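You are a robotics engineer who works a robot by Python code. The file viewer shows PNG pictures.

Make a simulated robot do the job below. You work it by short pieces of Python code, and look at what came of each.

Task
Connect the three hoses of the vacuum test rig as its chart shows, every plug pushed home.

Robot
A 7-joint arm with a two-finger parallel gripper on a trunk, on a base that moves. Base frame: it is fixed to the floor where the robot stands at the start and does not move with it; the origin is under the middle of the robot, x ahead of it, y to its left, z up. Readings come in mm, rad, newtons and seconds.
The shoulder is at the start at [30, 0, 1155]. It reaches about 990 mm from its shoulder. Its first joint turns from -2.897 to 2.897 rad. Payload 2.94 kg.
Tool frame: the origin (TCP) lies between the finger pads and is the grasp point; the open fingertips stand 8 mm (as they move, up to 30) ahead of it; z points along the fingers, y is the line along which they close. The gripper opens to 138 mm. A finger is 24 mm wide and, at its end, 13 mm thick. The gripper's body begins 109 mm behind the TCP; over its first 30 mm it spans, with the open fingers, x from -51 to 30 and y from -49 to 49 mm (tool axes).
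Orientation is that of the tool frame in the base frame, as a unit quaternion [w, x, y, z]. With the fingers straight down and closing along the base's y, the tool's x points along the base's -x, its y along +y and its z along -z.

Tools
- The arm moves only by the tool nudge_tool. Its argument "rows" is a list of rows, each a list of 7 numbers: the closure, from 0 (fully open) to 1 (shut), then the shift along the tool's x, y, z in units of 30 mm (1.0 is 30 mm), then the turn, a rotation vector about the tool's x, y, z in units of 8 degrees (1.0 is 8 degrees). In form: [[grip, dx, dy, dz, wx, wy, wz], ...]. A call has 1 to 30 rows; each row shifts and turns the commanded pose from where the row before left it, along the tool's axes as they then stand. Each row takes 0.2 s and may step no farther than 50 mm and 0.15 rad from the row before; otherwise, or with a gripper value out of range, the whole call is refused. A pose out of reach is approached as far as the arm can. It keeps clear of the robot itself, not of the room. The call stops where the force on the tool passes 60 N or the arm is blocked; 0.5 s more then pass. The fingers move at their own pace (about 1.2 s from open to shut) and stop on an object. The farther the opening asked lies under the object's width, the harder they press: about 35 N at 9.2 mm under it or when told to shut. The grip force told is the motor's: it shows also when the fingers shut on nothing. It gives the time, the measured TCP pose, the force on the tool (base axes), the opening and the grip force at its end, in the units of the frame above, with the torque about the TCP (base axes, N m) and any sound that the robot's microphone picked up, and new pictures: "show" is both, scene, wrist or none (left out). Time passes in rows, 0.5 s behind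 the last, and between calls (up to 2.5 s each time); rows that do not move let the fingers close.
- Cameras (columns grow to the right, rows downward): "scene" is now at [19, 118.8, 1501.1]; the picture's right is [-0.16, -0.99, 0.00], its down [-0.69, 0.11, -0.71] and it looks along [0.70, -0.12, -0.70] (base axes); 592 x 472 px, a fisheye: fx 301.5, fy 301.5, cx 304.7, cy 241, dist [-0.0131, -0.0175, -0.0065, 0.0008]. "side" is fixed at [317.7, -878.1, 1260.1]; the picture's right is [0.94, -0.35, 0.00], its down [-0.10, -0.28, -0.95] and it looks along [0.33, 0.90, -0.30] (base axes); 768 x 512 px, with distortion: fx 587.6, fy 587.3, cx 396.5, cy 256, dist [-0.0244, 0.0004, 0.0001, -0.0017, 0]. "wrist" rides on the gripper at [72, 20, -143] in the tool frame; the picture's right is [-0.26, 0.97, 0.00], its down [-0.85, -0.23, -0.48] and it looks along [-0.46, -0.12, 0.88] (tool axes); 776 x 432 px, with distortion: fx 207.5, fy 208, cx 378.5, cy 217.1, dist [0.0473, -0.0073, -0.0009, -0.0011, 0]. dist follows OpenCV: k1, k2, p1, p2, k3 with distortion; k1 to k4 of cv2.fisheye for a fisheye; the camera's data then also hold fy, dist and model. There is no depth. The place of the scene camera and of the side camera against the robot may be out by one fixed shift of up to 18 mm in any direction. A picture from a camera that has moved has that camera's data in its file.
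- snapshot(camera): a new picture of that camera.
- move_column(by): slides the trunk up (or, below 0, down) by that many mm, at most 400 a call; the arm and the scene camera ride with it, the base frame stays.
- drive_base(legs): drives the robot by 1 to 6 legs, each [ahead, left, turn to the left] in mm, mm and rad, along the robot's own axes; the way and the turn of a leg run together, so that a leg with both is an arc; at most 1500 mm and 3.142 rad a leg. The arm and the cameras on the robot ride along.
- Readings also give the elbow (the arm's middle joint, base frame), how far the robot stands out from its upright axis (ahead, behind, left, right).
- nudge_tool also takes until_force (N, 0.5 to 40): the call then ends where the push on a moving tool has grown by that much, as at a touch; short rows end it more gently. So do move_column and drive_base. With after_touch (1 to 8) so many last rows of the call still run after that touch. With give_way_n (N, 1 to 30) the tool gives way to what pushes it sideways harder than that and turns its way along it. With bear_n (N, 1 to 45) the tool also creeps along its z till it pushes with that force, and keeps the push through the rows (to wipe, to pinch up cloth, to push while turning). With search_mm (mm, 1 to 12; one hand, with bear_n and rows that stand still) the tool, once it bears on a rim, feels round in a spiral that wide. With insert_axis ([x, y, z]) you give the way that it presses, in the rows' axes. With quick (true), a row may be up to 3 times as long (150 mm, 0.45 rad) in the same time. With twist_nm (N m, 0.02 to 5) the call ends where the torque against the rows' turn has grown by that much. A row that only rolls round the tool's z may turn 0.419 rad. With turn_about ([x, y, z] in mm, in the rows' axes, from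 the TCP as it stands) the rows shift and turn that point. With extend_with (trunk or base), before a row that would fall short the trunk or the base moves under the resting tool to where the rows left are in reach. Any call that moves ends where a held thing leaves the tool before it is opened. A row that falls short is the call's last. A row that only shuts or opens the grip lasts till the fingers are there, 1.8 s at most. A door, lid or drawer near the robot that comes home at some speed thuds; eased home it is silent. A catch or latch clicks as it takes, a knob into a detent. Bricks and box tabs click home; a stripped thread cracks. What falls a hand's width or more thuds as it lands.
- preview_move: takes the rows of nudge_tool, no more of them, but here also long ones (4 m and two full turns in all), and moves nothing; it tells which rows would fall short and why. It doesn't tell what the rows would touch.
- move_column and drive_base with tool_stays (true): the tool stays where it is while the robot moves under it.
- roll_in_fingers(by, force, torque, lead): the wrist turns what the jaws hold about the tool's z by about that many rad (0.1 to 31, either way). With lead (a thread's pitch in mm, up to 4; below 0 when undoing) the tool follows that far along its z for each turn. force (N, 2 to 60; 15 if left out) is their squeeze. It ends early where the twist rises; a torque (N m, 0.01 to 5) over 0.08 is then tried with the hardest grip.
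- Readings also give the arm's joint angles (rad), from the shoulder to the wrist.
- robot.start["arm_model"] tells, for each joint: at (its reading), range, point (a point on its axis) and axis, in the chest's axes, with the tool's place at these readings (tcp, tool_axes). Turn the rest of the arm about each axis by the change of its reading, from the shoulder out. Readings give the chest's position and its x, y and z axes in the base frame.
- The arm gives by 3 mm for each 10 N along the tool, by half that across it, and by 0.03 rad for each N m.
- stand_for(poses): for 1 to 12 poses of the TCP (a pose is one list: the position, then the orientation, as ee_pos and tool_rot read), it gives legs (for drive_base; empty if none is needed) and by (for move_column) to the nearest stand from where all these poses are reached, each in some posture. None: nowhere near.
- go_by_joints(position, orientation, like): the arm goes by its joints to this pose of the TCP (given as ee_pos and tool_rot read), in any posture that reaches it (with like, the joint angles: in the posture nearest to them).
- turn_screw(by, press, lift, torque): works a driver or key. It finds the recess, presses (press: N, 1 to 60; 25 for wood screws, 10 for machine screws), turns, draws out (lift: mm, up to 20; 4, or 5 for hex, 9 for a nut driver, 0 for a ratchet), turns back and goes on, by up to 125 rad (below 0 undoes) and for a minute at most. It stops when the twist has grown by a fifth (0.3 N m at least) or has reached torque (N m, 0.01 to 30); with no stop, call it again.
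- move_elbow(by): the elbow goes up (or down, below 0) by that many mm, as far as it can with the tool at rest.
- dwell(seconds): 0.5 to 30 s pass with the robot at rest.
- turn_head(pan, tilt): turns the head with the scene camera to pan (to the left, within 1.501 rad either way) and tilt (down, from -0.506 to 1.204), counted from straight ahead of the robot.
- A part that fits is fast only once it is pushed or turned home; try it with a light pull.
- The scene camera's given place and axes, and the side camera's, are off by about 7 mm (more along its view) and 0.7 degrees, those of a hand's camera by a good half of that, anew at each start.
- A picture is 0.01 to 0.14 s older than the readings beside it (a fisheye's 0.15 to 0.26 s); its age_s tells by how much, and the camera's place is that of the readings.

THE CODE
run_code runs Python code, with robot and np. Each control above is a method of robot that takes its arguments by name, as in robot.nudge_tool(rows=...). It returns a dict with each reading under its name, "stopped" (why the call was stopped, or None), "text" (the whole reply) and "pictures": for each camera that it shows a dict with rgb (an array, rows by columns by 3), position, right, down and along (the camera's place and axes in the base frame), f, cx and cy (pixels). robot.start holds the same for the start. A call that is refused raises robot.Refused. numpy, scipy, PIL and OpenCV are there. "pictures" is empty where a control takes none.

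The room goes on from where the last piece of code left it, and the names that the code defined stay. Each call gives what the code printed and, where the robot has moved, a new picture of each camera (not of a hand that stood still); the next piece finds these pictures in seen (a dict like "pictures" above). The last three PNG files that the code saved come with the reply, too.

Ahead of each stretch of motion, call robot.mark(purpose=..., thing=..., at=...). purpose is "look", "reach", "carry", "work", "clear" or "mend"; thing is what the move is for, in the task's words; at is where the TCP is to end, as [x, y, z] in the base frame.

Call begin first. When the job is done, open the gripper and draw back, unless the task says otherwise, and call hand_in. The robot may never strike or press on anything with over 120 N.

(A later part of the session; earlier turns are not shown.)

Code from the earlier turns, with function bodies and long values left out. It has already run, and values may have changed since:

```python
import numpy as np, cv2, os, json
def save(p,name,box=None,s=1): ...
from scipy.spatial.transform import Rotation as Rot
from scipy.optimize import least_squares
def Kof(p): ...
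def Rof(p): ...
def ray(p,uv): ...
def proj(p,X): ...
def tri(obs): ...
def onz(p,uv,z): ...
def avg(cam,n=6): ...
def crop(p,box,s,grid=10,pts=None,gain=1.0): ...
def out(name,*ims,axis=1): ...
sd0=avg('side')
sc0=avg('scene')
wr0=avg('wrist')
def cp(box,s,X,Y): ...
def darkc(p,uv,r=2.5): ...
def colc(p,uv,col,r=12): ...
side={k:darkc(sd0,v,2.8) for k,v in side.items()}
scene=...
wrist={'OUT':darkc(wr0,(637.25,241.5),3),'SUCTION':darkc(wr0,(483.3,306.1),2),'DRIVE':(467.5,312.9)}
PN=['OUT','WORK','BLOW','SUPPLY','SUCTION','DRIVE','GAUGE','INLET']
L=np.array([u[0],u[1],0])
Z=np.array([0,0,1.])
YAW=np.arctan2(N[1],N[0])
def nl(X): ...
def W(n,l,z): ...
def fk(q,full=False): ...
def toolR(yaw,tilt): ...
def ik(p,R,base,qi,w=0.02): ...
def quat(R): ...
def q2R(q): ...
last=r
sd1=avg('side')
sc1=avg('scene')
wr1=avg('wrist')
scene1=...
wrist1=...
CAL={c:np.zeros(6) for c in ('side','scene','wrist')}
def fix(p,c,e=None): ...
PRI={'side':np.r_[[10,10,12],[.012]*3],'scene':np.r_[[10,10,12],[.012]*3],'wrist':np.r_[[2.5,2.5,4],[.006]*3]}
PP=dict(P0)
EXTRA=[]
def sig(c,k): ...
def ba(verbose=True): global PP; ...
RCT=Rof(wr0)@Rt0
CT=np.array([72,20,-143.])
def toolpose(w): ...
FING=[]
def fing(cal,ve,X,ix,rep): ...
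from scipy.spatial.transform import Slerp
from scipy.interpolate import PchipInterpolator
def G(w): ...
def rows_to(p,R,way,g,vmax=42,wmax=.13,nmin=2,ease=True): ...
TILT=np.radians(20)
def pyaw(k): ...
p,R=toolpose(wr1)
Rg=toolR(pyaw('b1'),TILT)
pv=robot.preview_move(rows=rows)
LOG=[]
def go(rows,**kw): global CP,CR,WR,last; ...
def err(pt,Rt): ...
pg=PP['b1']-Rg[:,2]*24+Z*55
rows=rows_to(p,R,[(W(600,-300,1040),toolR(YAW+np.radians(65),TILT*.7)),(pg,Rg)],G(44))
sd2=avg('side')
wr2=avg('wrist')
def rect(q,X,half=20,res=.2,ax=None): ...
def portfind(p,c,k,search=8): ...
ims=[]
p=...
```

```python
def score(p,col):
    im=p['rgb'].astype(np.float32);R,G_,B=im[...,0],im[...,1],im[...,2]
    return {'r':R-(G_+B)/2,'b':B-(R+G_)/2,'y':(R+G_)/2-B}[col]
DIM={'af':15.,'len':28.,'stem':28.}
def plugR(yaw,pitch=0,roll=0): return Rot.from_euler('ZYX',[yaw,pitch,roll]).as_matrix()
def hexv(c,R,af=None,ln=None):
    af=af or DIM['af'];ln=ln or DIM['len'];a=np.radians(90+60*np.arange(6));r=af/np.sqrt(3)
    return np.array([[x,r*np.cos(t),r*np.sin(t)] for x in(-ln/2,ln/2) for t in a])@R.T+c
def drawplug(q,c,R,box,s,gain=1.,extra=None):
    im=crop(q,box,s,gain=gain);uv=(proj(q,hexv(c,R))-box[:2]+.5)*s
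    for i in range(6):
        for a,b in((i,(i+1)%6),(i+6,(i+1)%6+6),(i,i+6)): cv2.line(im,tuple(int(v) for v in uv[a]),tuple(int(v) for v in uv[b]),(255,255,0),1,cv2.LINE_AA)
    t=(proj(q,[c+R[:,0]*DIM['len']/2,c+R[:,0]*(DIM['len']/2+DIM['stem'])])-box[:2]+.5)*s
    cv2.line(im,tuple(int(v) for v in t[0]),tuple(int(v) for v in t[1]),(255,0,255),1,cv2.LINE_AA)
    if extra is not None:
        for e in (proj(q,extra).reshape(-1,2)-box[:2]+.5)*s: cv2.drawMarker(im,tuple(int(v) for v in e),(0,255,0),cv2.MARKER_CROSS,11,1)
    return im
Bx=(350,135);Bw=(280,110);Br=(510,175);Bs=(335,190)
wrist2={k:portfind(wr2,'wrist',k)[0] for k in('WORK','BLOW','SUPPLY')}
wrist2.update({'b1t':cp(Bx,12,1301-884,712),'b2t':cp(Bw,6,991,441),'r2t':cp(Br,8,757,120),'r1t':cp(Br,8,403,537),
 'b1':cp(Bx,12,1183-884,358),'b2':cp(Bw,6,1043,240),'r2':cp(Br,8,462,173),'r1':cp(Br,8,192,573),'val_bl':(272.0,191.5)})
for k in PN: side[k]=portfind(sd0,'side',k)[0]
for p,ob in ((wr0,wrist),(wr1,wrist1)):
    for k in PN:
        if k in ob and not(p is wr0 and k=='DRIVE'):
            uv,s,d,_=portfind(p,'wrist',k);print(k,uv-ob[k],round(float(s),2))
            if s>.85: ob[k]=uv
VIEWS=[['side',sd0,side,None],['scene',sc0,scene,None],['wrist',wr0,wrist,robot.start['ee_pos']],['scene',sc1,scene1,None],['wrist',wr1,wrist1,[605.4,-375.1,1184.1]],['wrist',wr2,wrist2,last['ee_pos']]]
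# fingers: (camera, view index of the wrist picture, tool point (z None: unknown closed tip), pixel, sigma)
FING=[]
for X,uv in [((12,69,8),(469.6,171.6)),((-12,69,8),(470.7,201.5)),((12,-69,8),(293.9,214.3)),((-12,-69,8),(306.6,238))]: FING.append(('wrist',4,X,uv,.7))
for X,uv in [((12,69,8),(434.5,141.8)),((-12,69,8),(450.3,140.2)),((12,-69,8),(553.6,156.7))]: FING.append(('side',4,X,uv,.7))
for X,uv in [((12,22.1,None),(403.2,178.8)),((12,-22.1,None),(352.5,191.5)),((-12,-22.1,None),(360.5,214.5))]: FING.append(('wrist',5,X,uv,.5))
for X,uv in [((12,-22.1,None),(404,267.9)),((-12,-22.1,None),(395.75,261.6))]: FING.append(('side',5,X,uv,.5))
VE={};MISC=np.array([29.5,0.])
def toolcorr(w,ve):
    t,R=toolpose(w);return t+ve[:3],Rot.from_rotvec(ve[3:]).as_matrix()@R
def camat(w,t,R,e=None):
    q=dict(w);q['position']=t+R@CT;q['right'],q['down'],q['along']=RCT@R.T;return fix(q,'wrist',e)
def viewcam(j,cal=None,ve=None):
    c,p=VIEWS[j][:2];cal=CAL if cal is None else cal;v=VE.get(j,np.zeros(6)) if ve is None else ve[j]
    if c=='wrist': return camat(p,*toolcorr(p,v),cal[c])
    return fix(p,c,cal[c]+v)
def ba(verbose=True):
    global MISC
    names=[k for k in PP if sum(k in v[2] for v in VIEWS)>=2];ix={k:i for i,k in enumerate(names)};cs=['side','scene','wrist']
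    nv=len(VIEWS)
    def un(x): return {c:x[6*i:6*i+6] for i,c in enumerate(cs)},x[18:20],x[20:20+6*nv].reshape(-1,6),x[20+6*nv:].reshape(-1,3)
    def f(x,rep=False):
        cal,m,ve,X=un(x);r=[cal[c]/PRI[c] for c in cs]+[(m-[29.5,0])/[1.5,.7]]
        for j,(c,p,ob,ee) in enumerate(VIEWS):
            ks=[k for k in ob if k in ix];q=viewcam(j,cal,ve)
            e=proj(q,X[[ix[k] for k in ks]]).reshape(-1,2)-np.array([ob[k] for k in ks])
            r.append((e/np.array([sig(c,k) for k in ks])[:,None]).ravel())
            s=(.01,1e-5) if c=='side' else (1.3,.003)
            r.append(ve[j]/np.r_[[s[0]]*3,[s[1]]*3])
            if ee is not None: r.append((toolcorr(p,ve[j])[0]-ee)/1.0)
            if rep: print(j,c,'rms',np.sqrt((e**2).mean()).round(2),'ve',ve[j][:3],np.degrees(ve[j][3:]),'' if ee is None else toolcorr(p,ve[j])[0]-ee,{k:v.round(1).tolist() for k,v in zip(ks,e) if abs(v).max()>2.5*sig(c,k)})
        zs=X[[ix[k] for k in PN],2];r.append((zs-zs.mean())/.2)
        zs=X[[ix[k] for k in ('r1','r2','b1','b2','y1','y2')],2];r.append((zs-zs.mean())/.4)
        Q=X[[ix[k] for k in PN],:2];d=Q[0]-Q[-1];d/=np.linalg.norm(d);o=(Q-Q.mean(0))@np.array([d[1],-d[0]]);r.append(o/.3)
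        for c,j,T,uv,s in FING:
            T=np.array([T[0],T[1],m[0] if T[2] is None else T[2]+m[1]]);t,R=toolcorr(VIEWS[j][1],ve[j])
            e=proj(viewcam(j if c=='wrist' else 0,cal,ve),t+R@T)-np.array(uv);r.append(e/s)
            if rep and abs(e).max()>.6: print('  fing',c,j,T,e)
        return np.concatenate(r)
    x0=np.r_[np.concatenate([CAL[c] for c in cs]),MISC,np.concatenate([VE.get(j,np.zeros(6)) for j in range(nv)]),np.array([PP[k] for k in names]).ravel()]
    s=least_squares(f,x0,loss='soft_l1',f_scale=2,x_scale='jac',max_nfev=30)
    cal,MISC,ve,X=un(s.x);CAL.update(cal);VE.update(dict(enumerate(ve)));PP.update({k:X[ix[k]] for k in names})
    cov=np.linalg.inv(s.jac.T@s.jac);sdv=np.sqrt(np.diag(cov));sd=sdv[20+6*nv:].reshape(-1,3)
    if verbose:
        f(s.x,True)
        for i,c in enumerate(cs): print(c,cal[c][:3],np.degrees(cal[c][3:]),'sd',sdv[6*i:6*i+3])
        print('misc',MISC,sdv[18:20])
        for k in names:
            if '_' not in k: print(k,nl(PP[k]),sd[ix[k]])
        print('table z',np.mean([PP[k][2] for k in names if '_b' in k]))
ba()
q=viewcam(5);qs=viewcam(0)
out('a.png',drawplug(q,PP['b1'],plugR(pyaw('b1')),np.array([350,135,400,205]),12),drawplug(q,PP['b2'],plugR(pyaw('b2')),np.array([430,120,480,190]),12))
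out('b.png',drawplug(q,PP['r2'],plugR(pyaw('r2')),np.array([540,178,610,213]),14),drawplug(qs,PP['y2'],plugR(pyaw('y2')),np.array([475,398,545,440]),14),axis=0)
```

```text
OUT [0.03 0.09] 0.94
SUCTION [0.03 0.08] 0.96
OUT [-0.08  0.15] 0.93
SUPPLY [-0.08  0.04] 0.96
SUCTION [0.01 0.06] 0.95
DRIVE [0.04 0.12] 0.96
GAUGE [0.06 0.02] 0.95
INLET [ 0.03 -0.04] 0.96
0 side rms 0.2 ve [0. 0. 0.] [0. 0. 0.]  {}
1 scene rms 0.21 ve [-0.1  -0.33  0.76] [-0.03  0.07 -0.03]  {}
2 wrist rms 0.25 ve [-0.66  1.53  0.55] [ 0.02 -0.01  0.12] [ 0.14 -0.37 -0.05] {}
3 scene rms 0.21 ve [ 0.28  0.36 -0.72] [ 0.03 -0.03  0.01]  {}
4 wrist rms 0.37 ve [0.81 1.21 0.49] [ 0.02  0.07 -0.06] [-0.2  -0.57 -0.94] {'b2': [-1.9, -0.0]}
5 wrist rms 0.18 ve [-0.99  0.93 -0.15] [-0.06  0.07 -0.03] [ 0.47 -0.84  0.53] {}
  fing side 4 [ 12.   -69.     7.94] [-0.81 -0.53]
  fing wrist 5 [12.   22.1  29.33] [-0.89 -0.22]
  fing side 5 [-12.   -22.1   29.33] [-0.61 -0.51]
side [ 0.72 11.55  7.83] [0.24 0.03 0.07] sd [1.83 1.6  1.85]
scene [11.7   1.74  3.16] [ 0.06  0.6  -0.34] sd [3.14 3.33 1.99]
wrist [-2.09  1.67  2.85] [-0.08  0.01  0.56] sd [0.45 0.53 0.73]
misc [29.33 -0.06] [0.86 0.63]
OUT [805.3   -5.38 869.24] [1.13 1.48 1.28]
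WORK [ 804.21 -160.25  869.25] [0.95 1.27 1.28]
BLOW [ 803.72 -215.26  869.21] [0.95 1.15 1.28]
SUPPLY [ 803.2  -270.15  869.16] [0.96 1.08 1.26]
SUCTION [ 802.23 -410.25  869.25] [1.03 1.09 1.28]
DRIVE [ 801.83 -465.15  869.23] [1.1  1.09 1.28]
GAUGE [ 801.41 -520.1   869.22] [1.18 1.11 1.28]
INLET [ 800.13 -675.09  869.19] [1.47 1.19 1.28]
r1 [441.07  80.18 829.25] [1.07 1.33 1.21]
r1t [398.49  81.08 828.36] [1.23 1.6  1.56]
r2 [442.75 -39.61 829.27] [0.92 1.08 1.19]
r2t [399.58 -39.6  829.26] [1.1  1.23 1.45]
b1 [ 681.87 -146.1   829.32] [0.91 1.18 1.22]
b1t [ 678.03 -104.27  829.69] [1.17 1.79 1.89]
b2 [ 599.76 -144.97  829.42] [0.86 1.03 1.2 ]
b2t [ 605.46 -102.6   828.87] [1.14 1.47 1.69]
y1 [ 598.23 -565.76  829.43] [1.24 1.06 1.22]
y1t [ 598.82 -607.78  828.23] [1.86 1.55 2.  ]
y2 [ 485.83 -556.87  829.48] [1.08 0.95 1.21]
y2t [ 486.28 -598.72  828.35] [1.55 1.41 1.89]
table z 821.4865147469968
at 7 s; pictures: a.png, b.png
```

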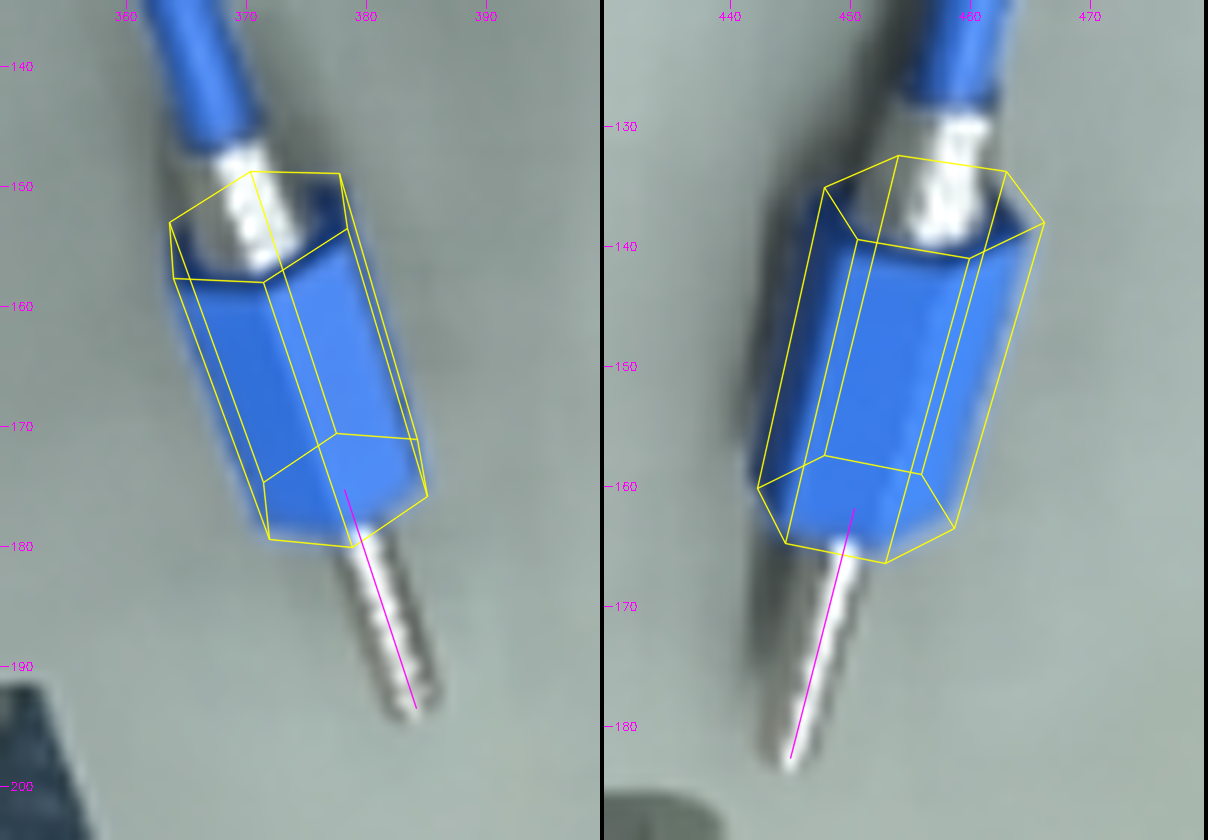

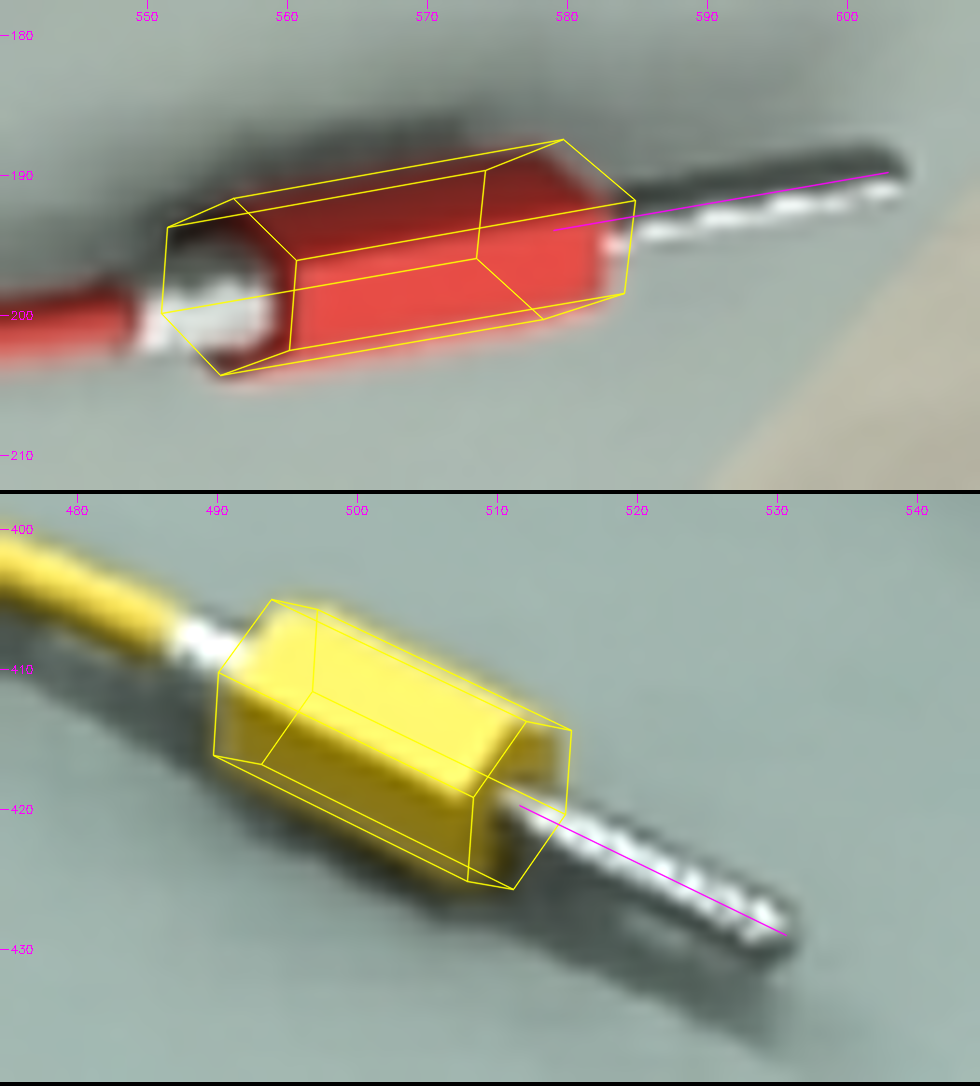

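```python
DIM.update(len=26.,stem=30.)
d=PP['OUT']-PP['INLET'];PYAW=np.arctan2(d[1],d[0])-np.pi/2;print(np.degrees(PYAW))
NP=np.array([np.cos(PYAW),np.sin(PYAW),0]);LP=np.cross(Z,NP)
ZPLUG=829.35
def dirv(y): return np.array([np.cos(y),np.sin(y),0])
def grasp_pose(c,yaw): return np.array([c[0],c[1],ZPLUG])-12.5*dirv(yaw)+Z*26.0,toolR(yaw,TILT)
yb=pyaw('b1')-np.radians(.5)
pg,Rg=grasp_pose(PP['b1']-LP*0.3-NP*(-0.4),yb)
t,R=toolcorr(wr2,VE[5]);print(nl(pg-t))
rows=rows_to(t,R,[(pg+Z*18,Rg),(pg,Rg)],G(36),vmax=18)
rows+=[[G(36),0,0,0,0,0,0],[1,0,0,0,0,0,0]]
robot.mark(purpose='reach',thing='blue hose plug',at=[float(v) for v in pg])
go(rows);err(pg,Rg)
sd3=avg('side');wr3=avg('wrist')
q=camat(wr3,pg,Rg);cb=pg+12.5*dirv(yb)-Z*26
out('a.png',drawplug(q,cb,plugR(yb),np.array([330,130,450,270]),8),drawplug(fix(sd3,'side'),cb,plugR(yb),np.array([365,255,425,315]),10))
```

```text
23.165493526100256
[  2.19  -2.36 -53.48]
t: 9.2
ee_pos: [689.4, 128.5, 855.1]
tool_rot: [-0.089, 0.846, -0.504, -0.15]
ft_force: [0.0, 0.0, 0.3]
mean force: [-0.07, 0.15, -0.22]
moment: [-0.02, 0.0, 0.01]
gripper_width: 17.9
grasp_force: 34.7
joint angles: [-0.068, 1.009, 0.129, 1.3, 0.326, 0.845, -1.738]
elbow: [507.0, -116.5, 1317.4]
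joints allow a turn about the tool's z of: [5.061, -1.92]
trunk travel left (down, up): [-375.0, 79.0]
robot x, y, heading: [193.4, -287.4, 0.415]
stands out: [676.0, 283.0, 283.0, 283.0]
chest position: [194.8, -285.3, 1154.0]
chest axes: [[0.9163, 0.4005, 0.0], [-0.4005, 0.9163, 0.0001], [0.0001, -0.0001, 1.0]]
head pan, tilt: [-0.162, 0.777]
pos err (n,l,z) [ 0.08 -1.53  0.48] rot err deg [ 0.1  -0.16 -0.17] ee-cam [-1.68  0.04  1.39]
at 9 s; pictures: scene, wrist, side, a.png
```

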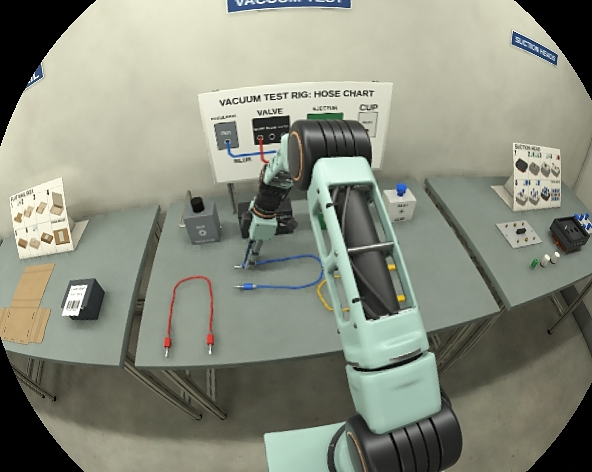

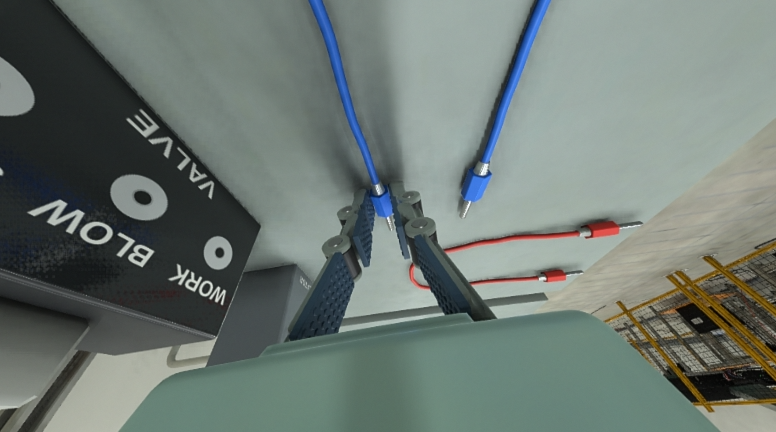

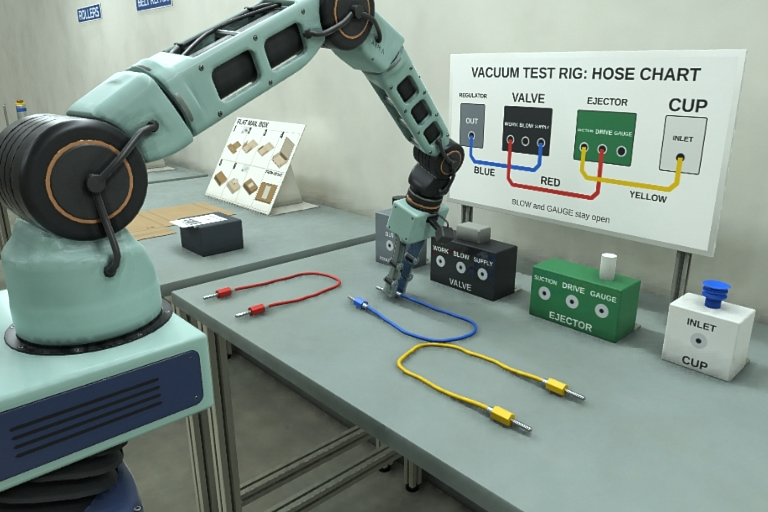

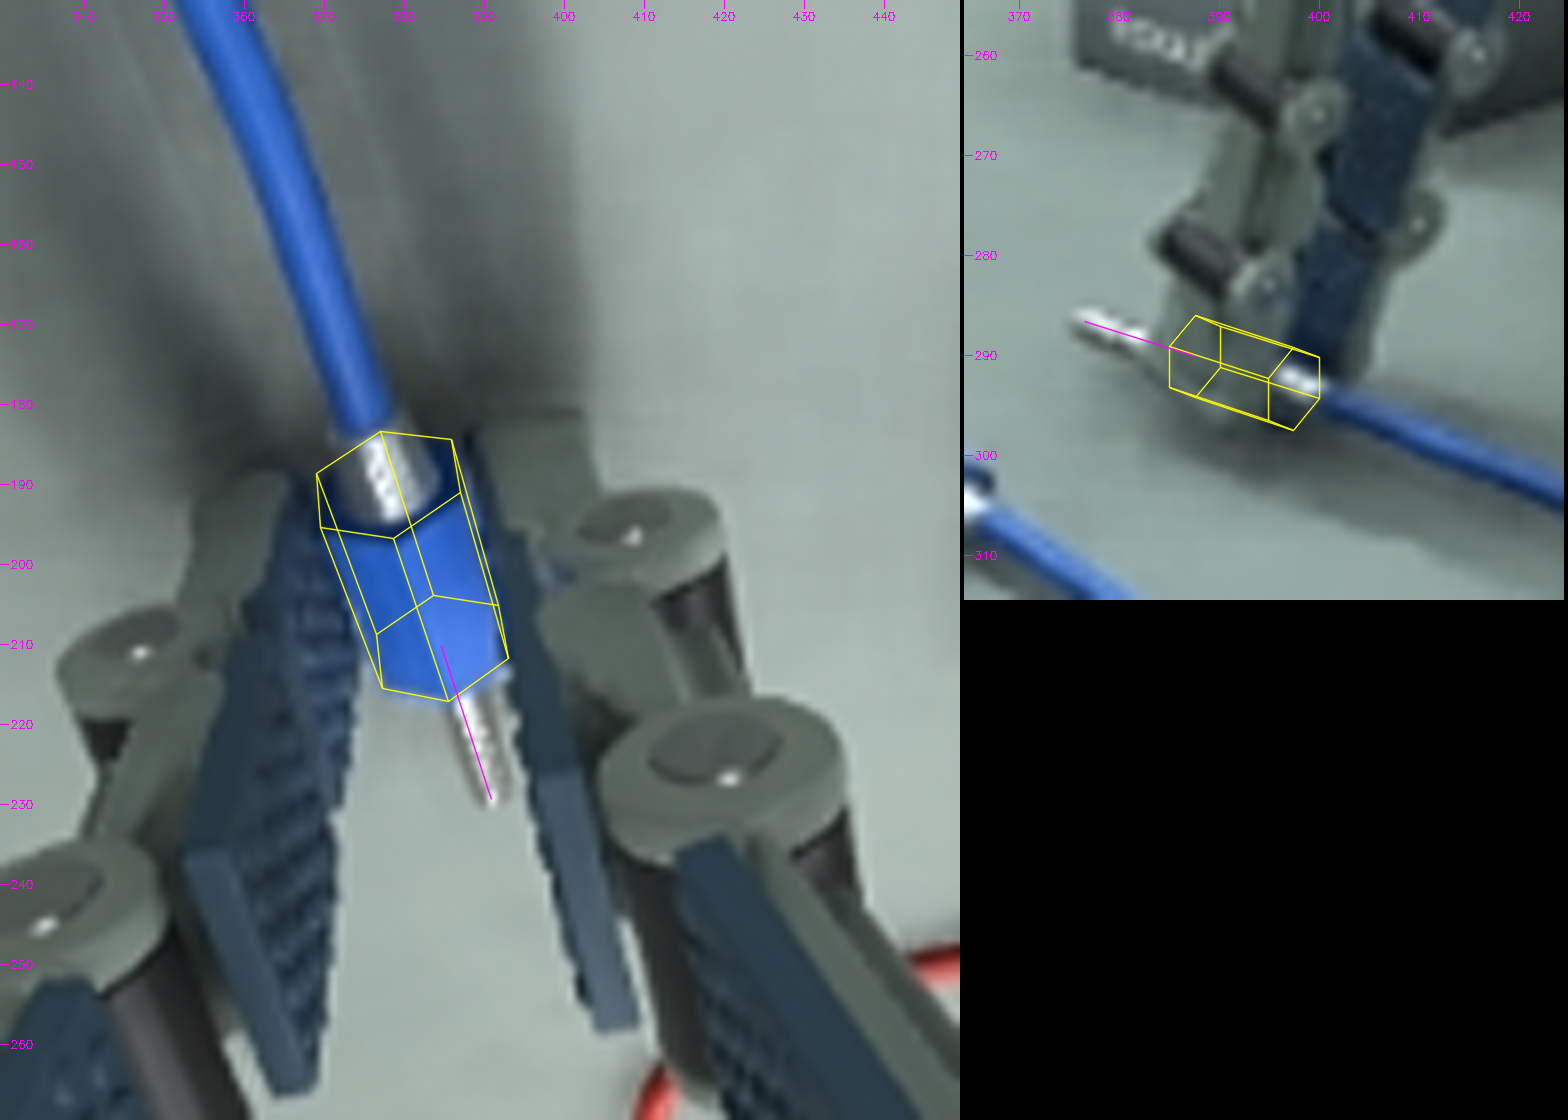

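```python
RI=toolR(PYAW,TILT)
DT=np.array([-np.cos(TILT),0,np.sin(TILT)])      # plug axis in the tool frame
UT=np.array([-np.sin(TILT),0,-np.cos(TILT)])     # up in the tool frame
CEN=12.5*DT-26*UT;TIP=CEN+43*DT
def pre_pose(k,gap=12): return PP[k]-NP*gap-RI@TIP
pp=pre_pose('SUPPLY');print(nl(pp))
way=[(pg+Z*28-L*5,toolR(yb-np.radians(6),TILT)),(W(708,-250,900),toolR(PYAW+np.radians(18),TILT)),(pp,RI)]
rows=rows_to(pg,Rg,way,1.,vmax=30,wmax=.12);print(len(rows),robot.preview_move(rows=rows)['text'])
robot.mark(purpose='carry',thing='blue hose plug to valve SUPPLY',at=[float(v) for v in pp])
go(rows);err(pp,RI)
sd4=avg('side');wr4=avg('wrist')
q=camat(wr4,pp,RI);cb=pp+RI@CEN
out('a.png',drawplug(q,cb,plugR(PYAW),np.array([345,170,435,270]),10,extra=PP['SUPPLY']),drawplug(fix(sd4,'side'),cb,plugR(PYAW),np.array([440,245,500,305]),12,extra=PP['SUPPLY']))
```

```text
[ 735.71 -269.63  895.16]
16 every row is in reach
t: 12.8
ee_pos: [783.2, 49.7, 893.6]
tool_rot: [0.17, -0.199, 0.965, 0.035]
ft_force: [0.0, -0.6, -0.4]
moment: [0.0, -0.01, 0.01]
gripper_width: 17.9
grasp_force: 35.2
joint angles: [-0.447, 0.876, -0.473, 1.546, 0.637, 0.499, -0.323]
elbow: [425.4, -57.3, 1363.1]
joints allow a turn about the tool's z of: [3.665, -3.84]
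trunk travel left (down, up): [-375.0, 79.0]
robot x, y, heading: [193.4, -287.4, 0.415]
stands out: [696.0, 283.0, 283.0, 283.0]
chest position: [194.9, -285.2, 1153.5]
chest axes: [[0.9163, 0.4005, -0.0001], [-0.4005, 0.9163, 0.0001], [0.0001, 0.0, 1.0]]
head pan, tilt: [-0.162, 0.777]
pos err (n,l,z) [ 2.09 -1.6  -0.33] rot err deg [ 0.09 -0.11 -0.23] ee-cam [0.66 3.12 1.06]
at 13 s; pictures: scene, wrist, side, a.png
```

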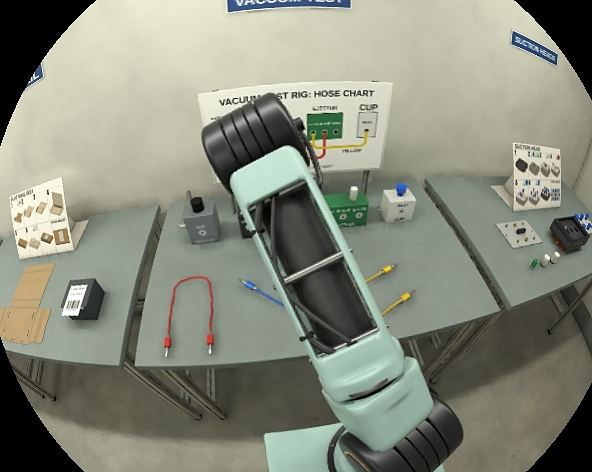

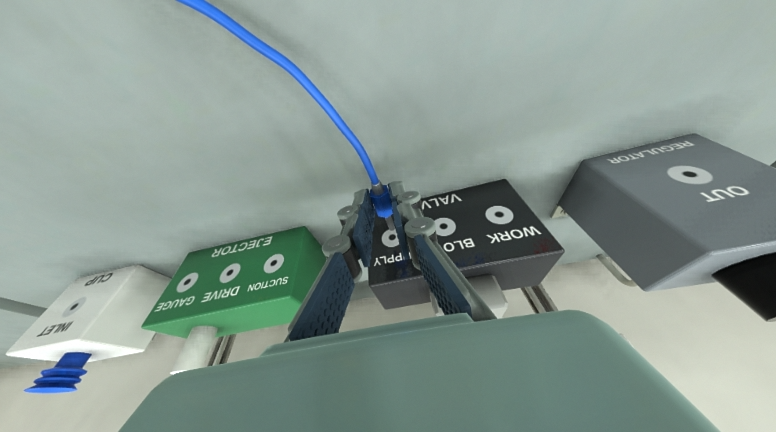

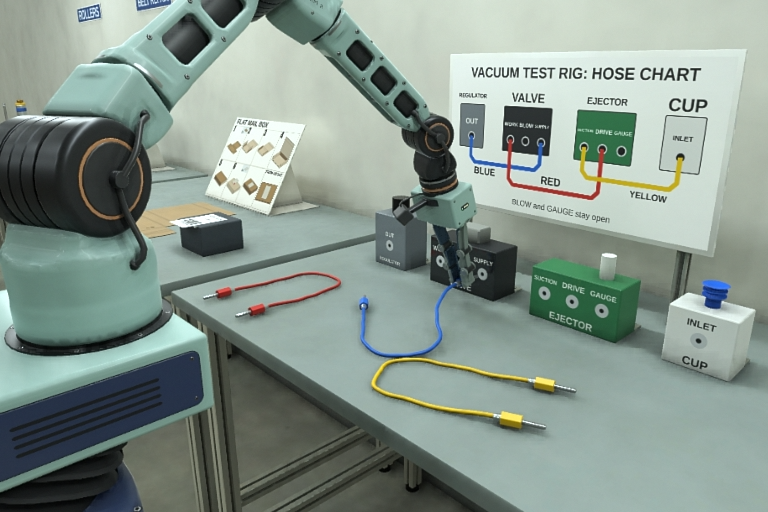

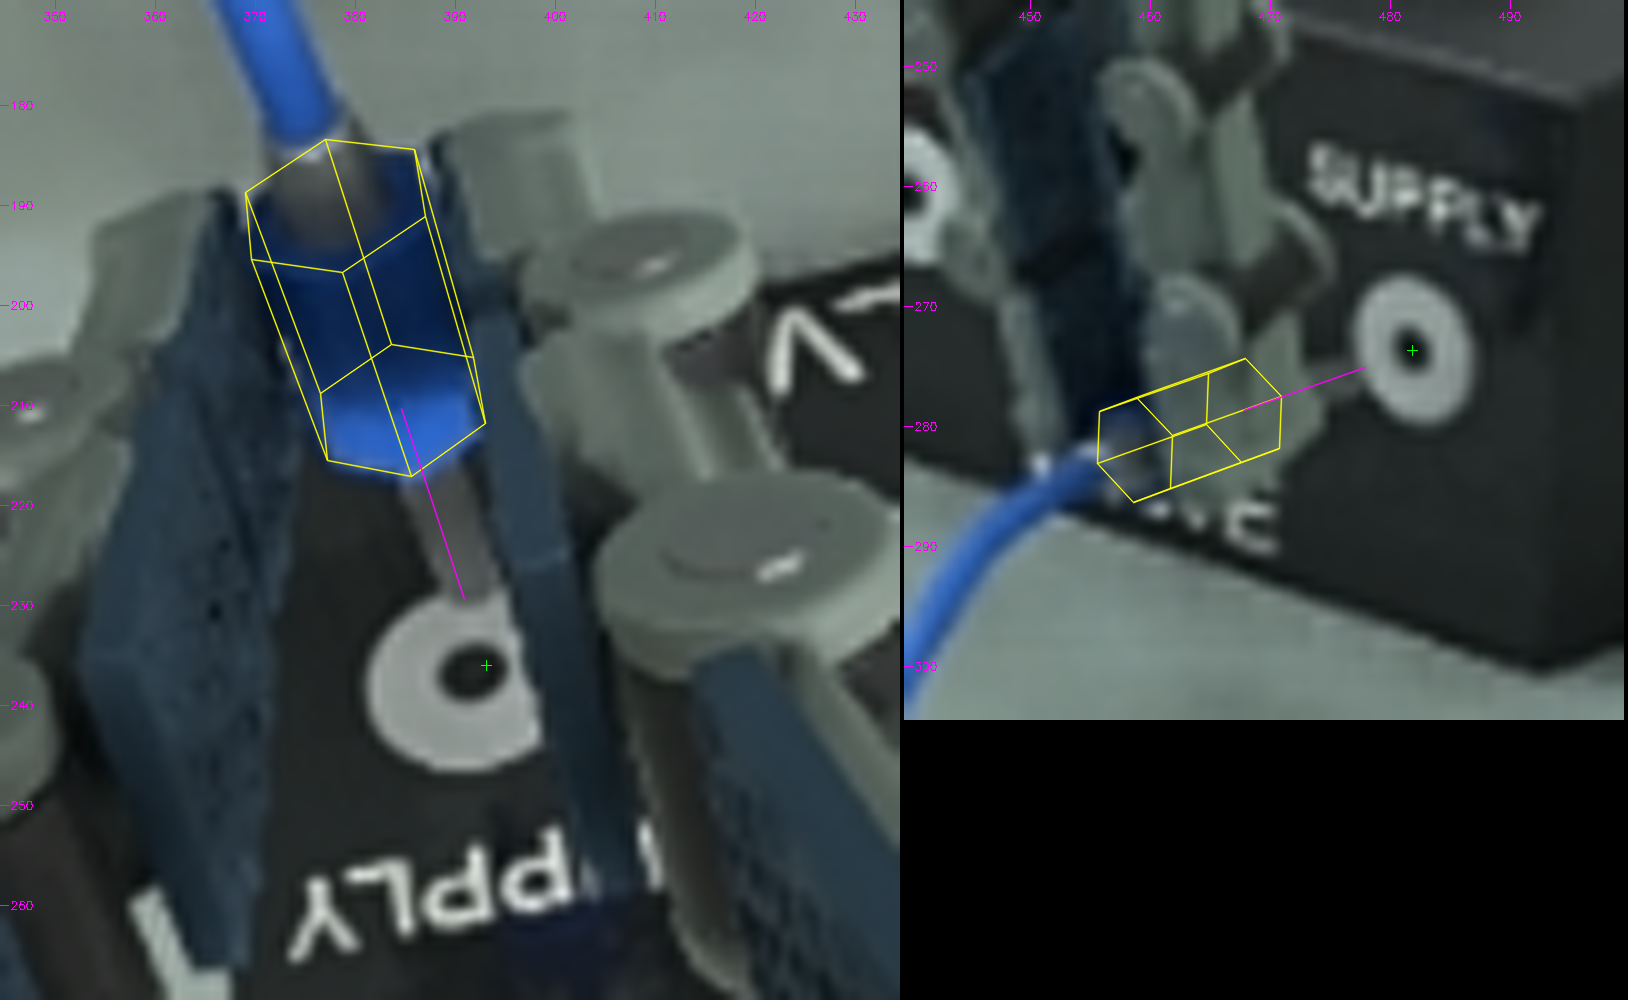

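```python
def ports_in(w,keys,minsc=.85):
    ob={}
    for k in keys:
        uv,s,d,im=portfind(w,'wrist',k);print('  ',k,uv,round(float(s),2),np.array(d))
        if s>minsc: ob[k]=uv
    return ob
VIEWS.append(['wrist',wr3,ports_in(wr3,['WORK','BLOW']),LOG[1][0]])
ob=ports_in(wr4,['OUT','WORK','SUCTION','DRIVE','GAUGE','INLET'])
ob['SUPPLY']=darkc(wr4,(391.7,236.8),4.2);ob['BLOW']=darkc(wr4,(445,226),4.2);print(ob['SUPPLY'],ob['BLOW'])
VIEWS.append(['wrist',wr4,ob,last['ee_pos']])
ba()
t,R=toolcorr(wr4,VE[7]);q=viewcam(7)
print('tool err',nl(t-pp),np.degrees(Rot.from_matrix(RI.T@R).as_rotvec()))
tip=t+R@TIP;dd=PP['SUPPLY']-tip;print('port - tip',dd@NP,dd@LP,dd[2])
Rp=R@np.array([DT,[0,1,0],UT]).T
out('a.png',drawplug(q,t+R@CEN,Rp,np.array([365,195,415,255]),14,gain=1.4,extra=PP['SUPPLY']),drawplug(fix(sd4,'side'),t+R@CEN,Rp,np.array([448,258,494,298]),18,gain=1.6,extra=PP['SUPPLY']))
out('b.png',crop(wr4,(365,195,415,255),14,gain=1.4),crop(sd4,(448,258,494,298),18,gain=1.6))
```

```text
WORK [218.92 252.28] 0.97 [ 2.11 -0.53]
   BLOW [142.03 197.33] 0.96 [ 2.01 -0.57]
   OUT [688.96 173.98] 0.92 [ 5.22 -1.46]
   WORK [498.64 214.16] 0.97 [ 3.9 -1.7]
   SUCTION [273.33 262.66] 0.97 [ 1.01 -2.33]
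   DRIVE [229.62 272.24] 0.97 [ 0.36 -2.45]
   GAUGE [187.  281.6] 0.97 [-0.33 -2.57]
   INLET [ 73.82 306.19] 0.98 [-2.5  -2.74]
[391.81 236.75] [443.13 225.78]
0 side rms 0.2 ve [0. 0. 0.] [ 0. -0.  0.]  {}
1 scene rms 0.21 ve [-0.12 -0.35  0.82] [-0.03  0.07 -0.04]  {}
2 wrist rms 0.25 ve [-0.54  1.59  0.47] [ 0.   -0.03  0.12] [ 0.26 -0.31 -0.13] {}
3 scene rms 0.2 ve [ 0.29  0.37 -0.77] [ 0.03 -0.04  0.02]  {}
4 wrist rms 0.37 ve [0.97 1.03 0.62] [-0.01  0.05 -0.06] [-0.05 -0.75 -0.81] {'b2': [-1.9, -0.1]}
5 wrist rms 0.18 ve [-0.44  0.84 -0.26] [-0.07  0.04 -0.03] [ 1.02 -0.94  0.43] {}
6 wrist rms 0.03 ve [-0.49  1.45 -0.43] [-0. -0. -0.] [ 0.52 -0.35  0.3 ] {}
7 wrist rms 0.04 ve [-1.94  1.68 -0.72] [ 0.05  0.04 -0.02] [-0.47 -1.09  0.51] {}
  fing wrist 4 [12.   69.    7.72] [-0.73 -0.16]
  fing side 4 [ 12.   -69.     7.72] [-0.86 -0.55]
  fing wrist 5 [12.   22.1  29.18] [-0.92 -0.19]
  fing side 5 [-12.   -22.1   29.18] [-0.69 -0.47]
side [ 0.26 11.3   7.09] [ 0.24 -0.03  0.07] sd [1.74 1.55 1.68]
scene [11.57  1.64  3.23] [ 0.03  0.57 -0.36] sd [3.1  3.3  1.92]
wrist [-2.03  1.75  2.41] [-0.08  0.05  0.52] sd [0.4  0.5  0.67]
misc [29.18 -0.28] [0.85 0.63]
OUT [805.95  -6.03 869.38] [0.81 1.08 0.94]
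WORK [ 804.77 -160.9   869.38] [0.65 0.85 0.94]
BLOW [ 804.3  -215.9   869.32] [0.65 0.76 0.94]
SUPPLY [ 803.74 -270.85  869.29] [0.66 0.73 0.94]
SUCTION [ 802.79 -410.91  869.38] [0.75 0.76 0.94]
DRIVE [ 802.36 -465.86  869.37] [0.81 0.78 0.94]
GAUGE [ 801.92 -520.85  869.37] [0.89 0.82 0.94]
INLET [ 800.62 -675.92  869.3 ] [1.17 0.96 0.95]
r1 [441.66  79.86 829.32] [0.83 1.18 1.04]
r1t [399.07  80.83 828.39] [1.04 1.48 1.44]
r2 [443.23 -39.93 829.35] [0.73 0.94 1.03]
r2t [400.04 -39.89 829.35] [0.96 1.13 1.33]
b1 [ 682.37 -146.62  829.41] [0.71 0.94 1.04]
b1t [ 678.56 -104.79  829.8 ] [1.01 1.64 1.76]
b2 [ 600.2  -145.44  829.52] [0.68 0.83 1.02]
b2t [ 605.95 -103.07  828.98] [0.99 1.32 1.56]
y1 [ 598.49 -566.38  829.52] [1.11 0.93 1.04]
y1t [ 599.04 -608.43  828.34] [1.78 1.46 1.87]
y2 [ 485.99 -557.38  829.57] [0.99 0.87 1.04]
y2t [ 486.41 -599.25  828.44] [1.48 1.35 1.79]
table z 821.5836231828648
tool err [ 0.98  0.71 -1.05] [ 0.04 -0.1  -0.19]
port - tip 11.516507093776372 -1.5260359143957007 1.0908418631061068
at 13 s; pictures: a.png, b.png
```

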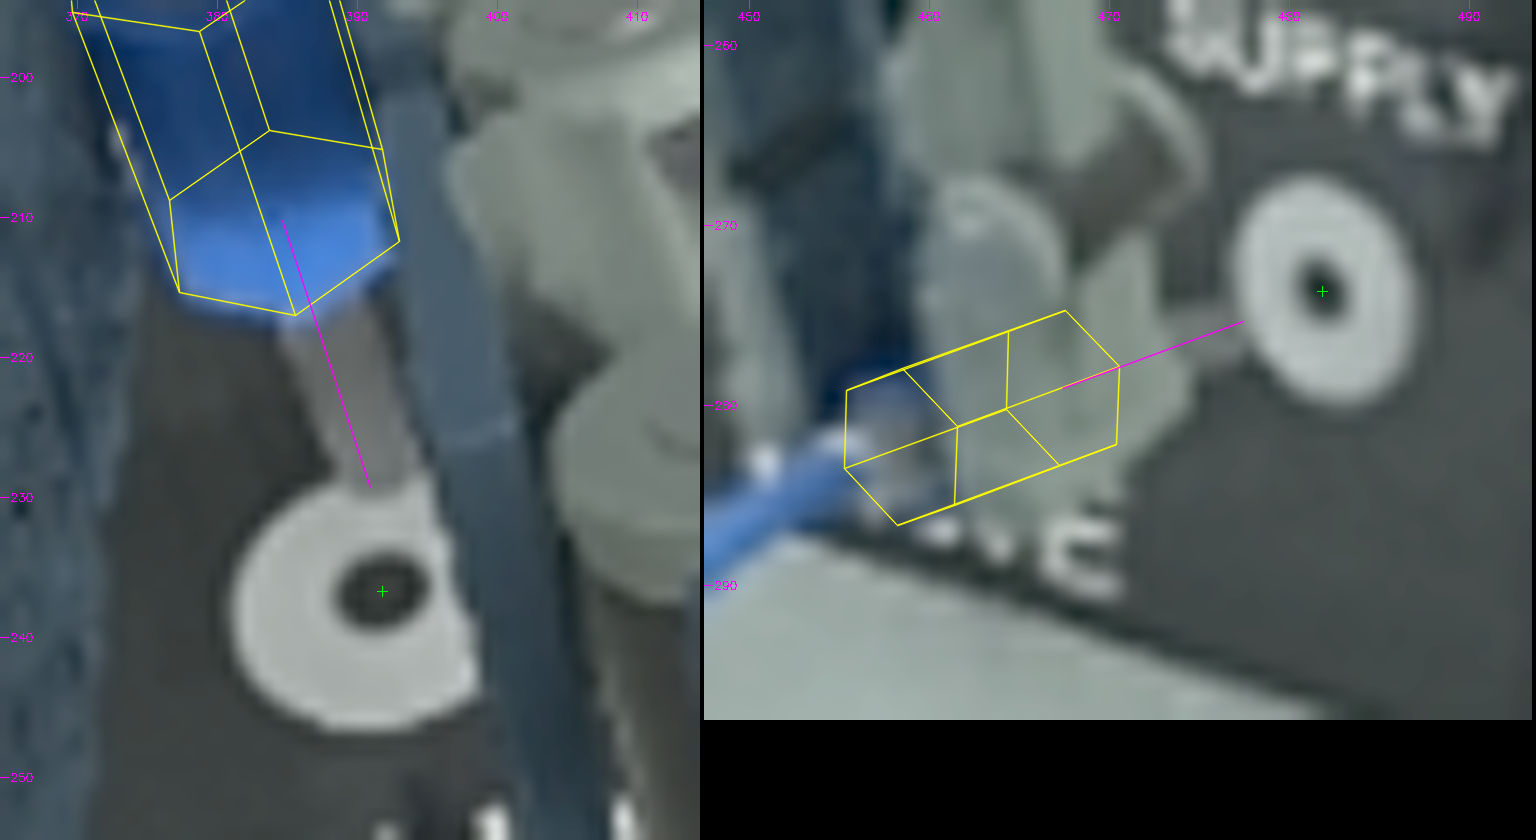

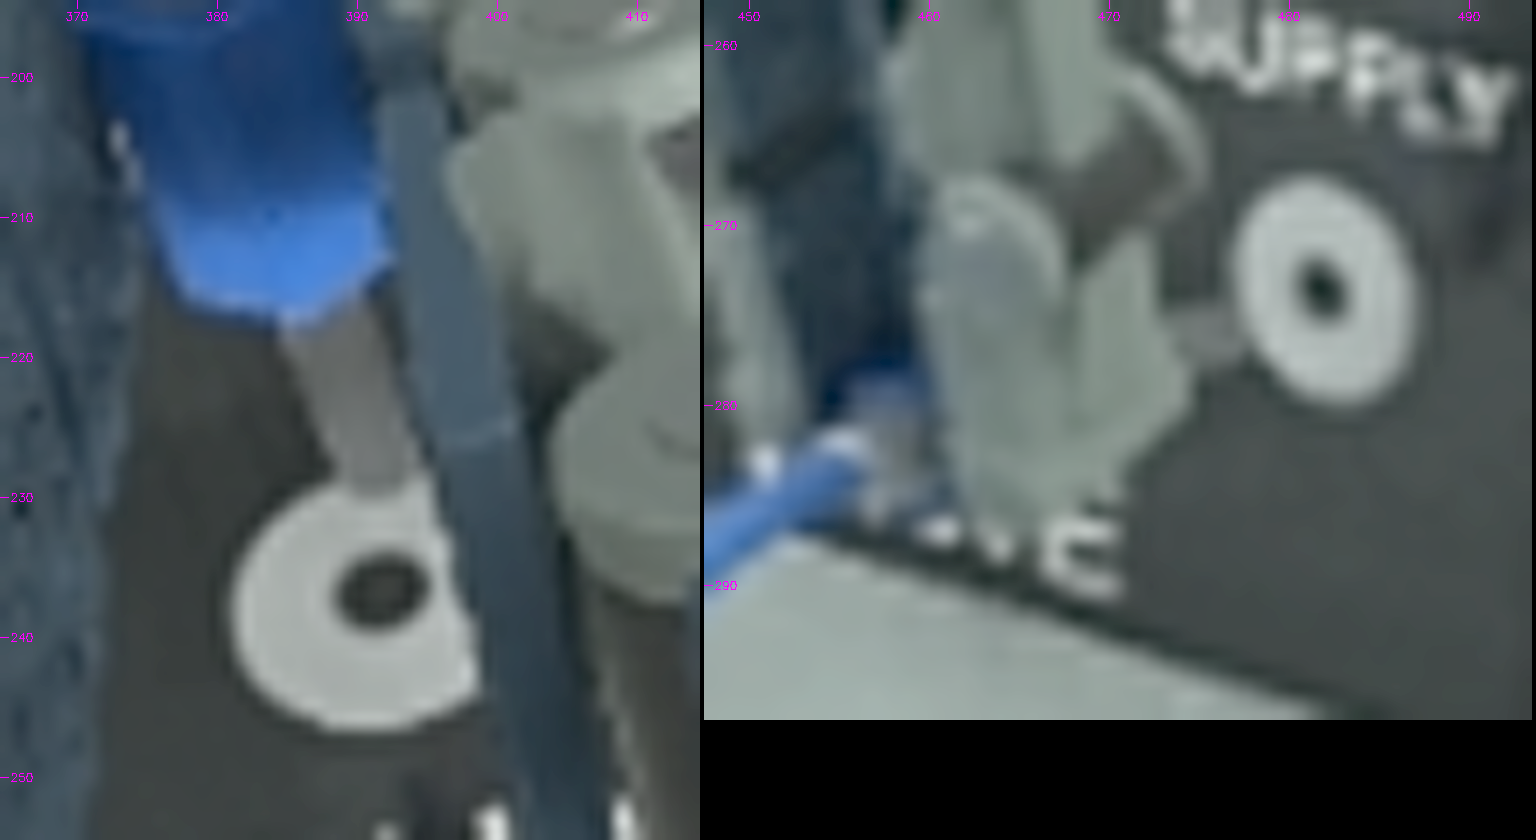

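```python
def lin_rows(R,steps,g=1.):
    return [[g]+[float(a) for a in R.T@np.array(s)/30]+[0,0,0] for s in steps]
steps=[NP*4-LP*1.5+Z*1.3,NP*4]+[NP*3]*9+[NP*2]*4
robot.mark(purpose='work',thing='blue hose plug into valve SUPPLY',at=[float(v) for v in t+sum(steps)])
c0=CP.copy();e0=np.array(last['ee_pos'])
go(lin_rows(R,steps),until_force=15)
def moved(): 
    for d in (CP-c0,np.array(last['ee_pos'])-e0): print('moved',np.array([d@NP,d@LP,d[2]]))
    f=np.array(last['ft_force']);print('force n,l,z',np.array([f@NP,f@LP,f[2]]))
moved()
sd5=avg('side',3);wr5=avg('wrist',3)
out('b.png',crop(wr5,(355,170,425,250),10,gain=1.4),crop(sd5,(452,250,505,298),15,gain=1.6))
```

```text
t: 16.2
ee_pos: [817.4, 62.2, 894.5]
tool_rot: [0.162, -0.2, 0.966, 0.034]
ft_force: [-8.6, -3.8, -0.4]
moment: [-0.12, 0.24, -0.02]
gripper_width: 17.9
grasp_force: 34.8
joint angles: [-0.424, 0.979, -0.515, 1.351, 0.642, 0.625, -0.286]
elbow: [443.5, -51.0, 1331.1]
joints allow a turn about the tool's z of: [3.491, -3.665]
trunk travel left (down, up): [-375.0, 79.0]
robot x, y, heading: [193.4, -287.4, 0.415]
stands out: [732.0, 283.0, 283.0, 283.0]
chest position: [194.1, -285.5, 1154.4]
chest axes: [[0.9163, 0.4005, 0.0009], [-0.4005, 0.9163, 0.0], [-0.0008, -0.0003, 1.0]]
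head pan, tilt: [-0.162, 0.777]
moved [36.35 -0.35  0.72]
moved [36.36 -1.96  0.9 ]
force n,l,z [-9.4  -0.11 -0.4 ]
at 16 s; pictures: scene, wrist, side, b.png
```

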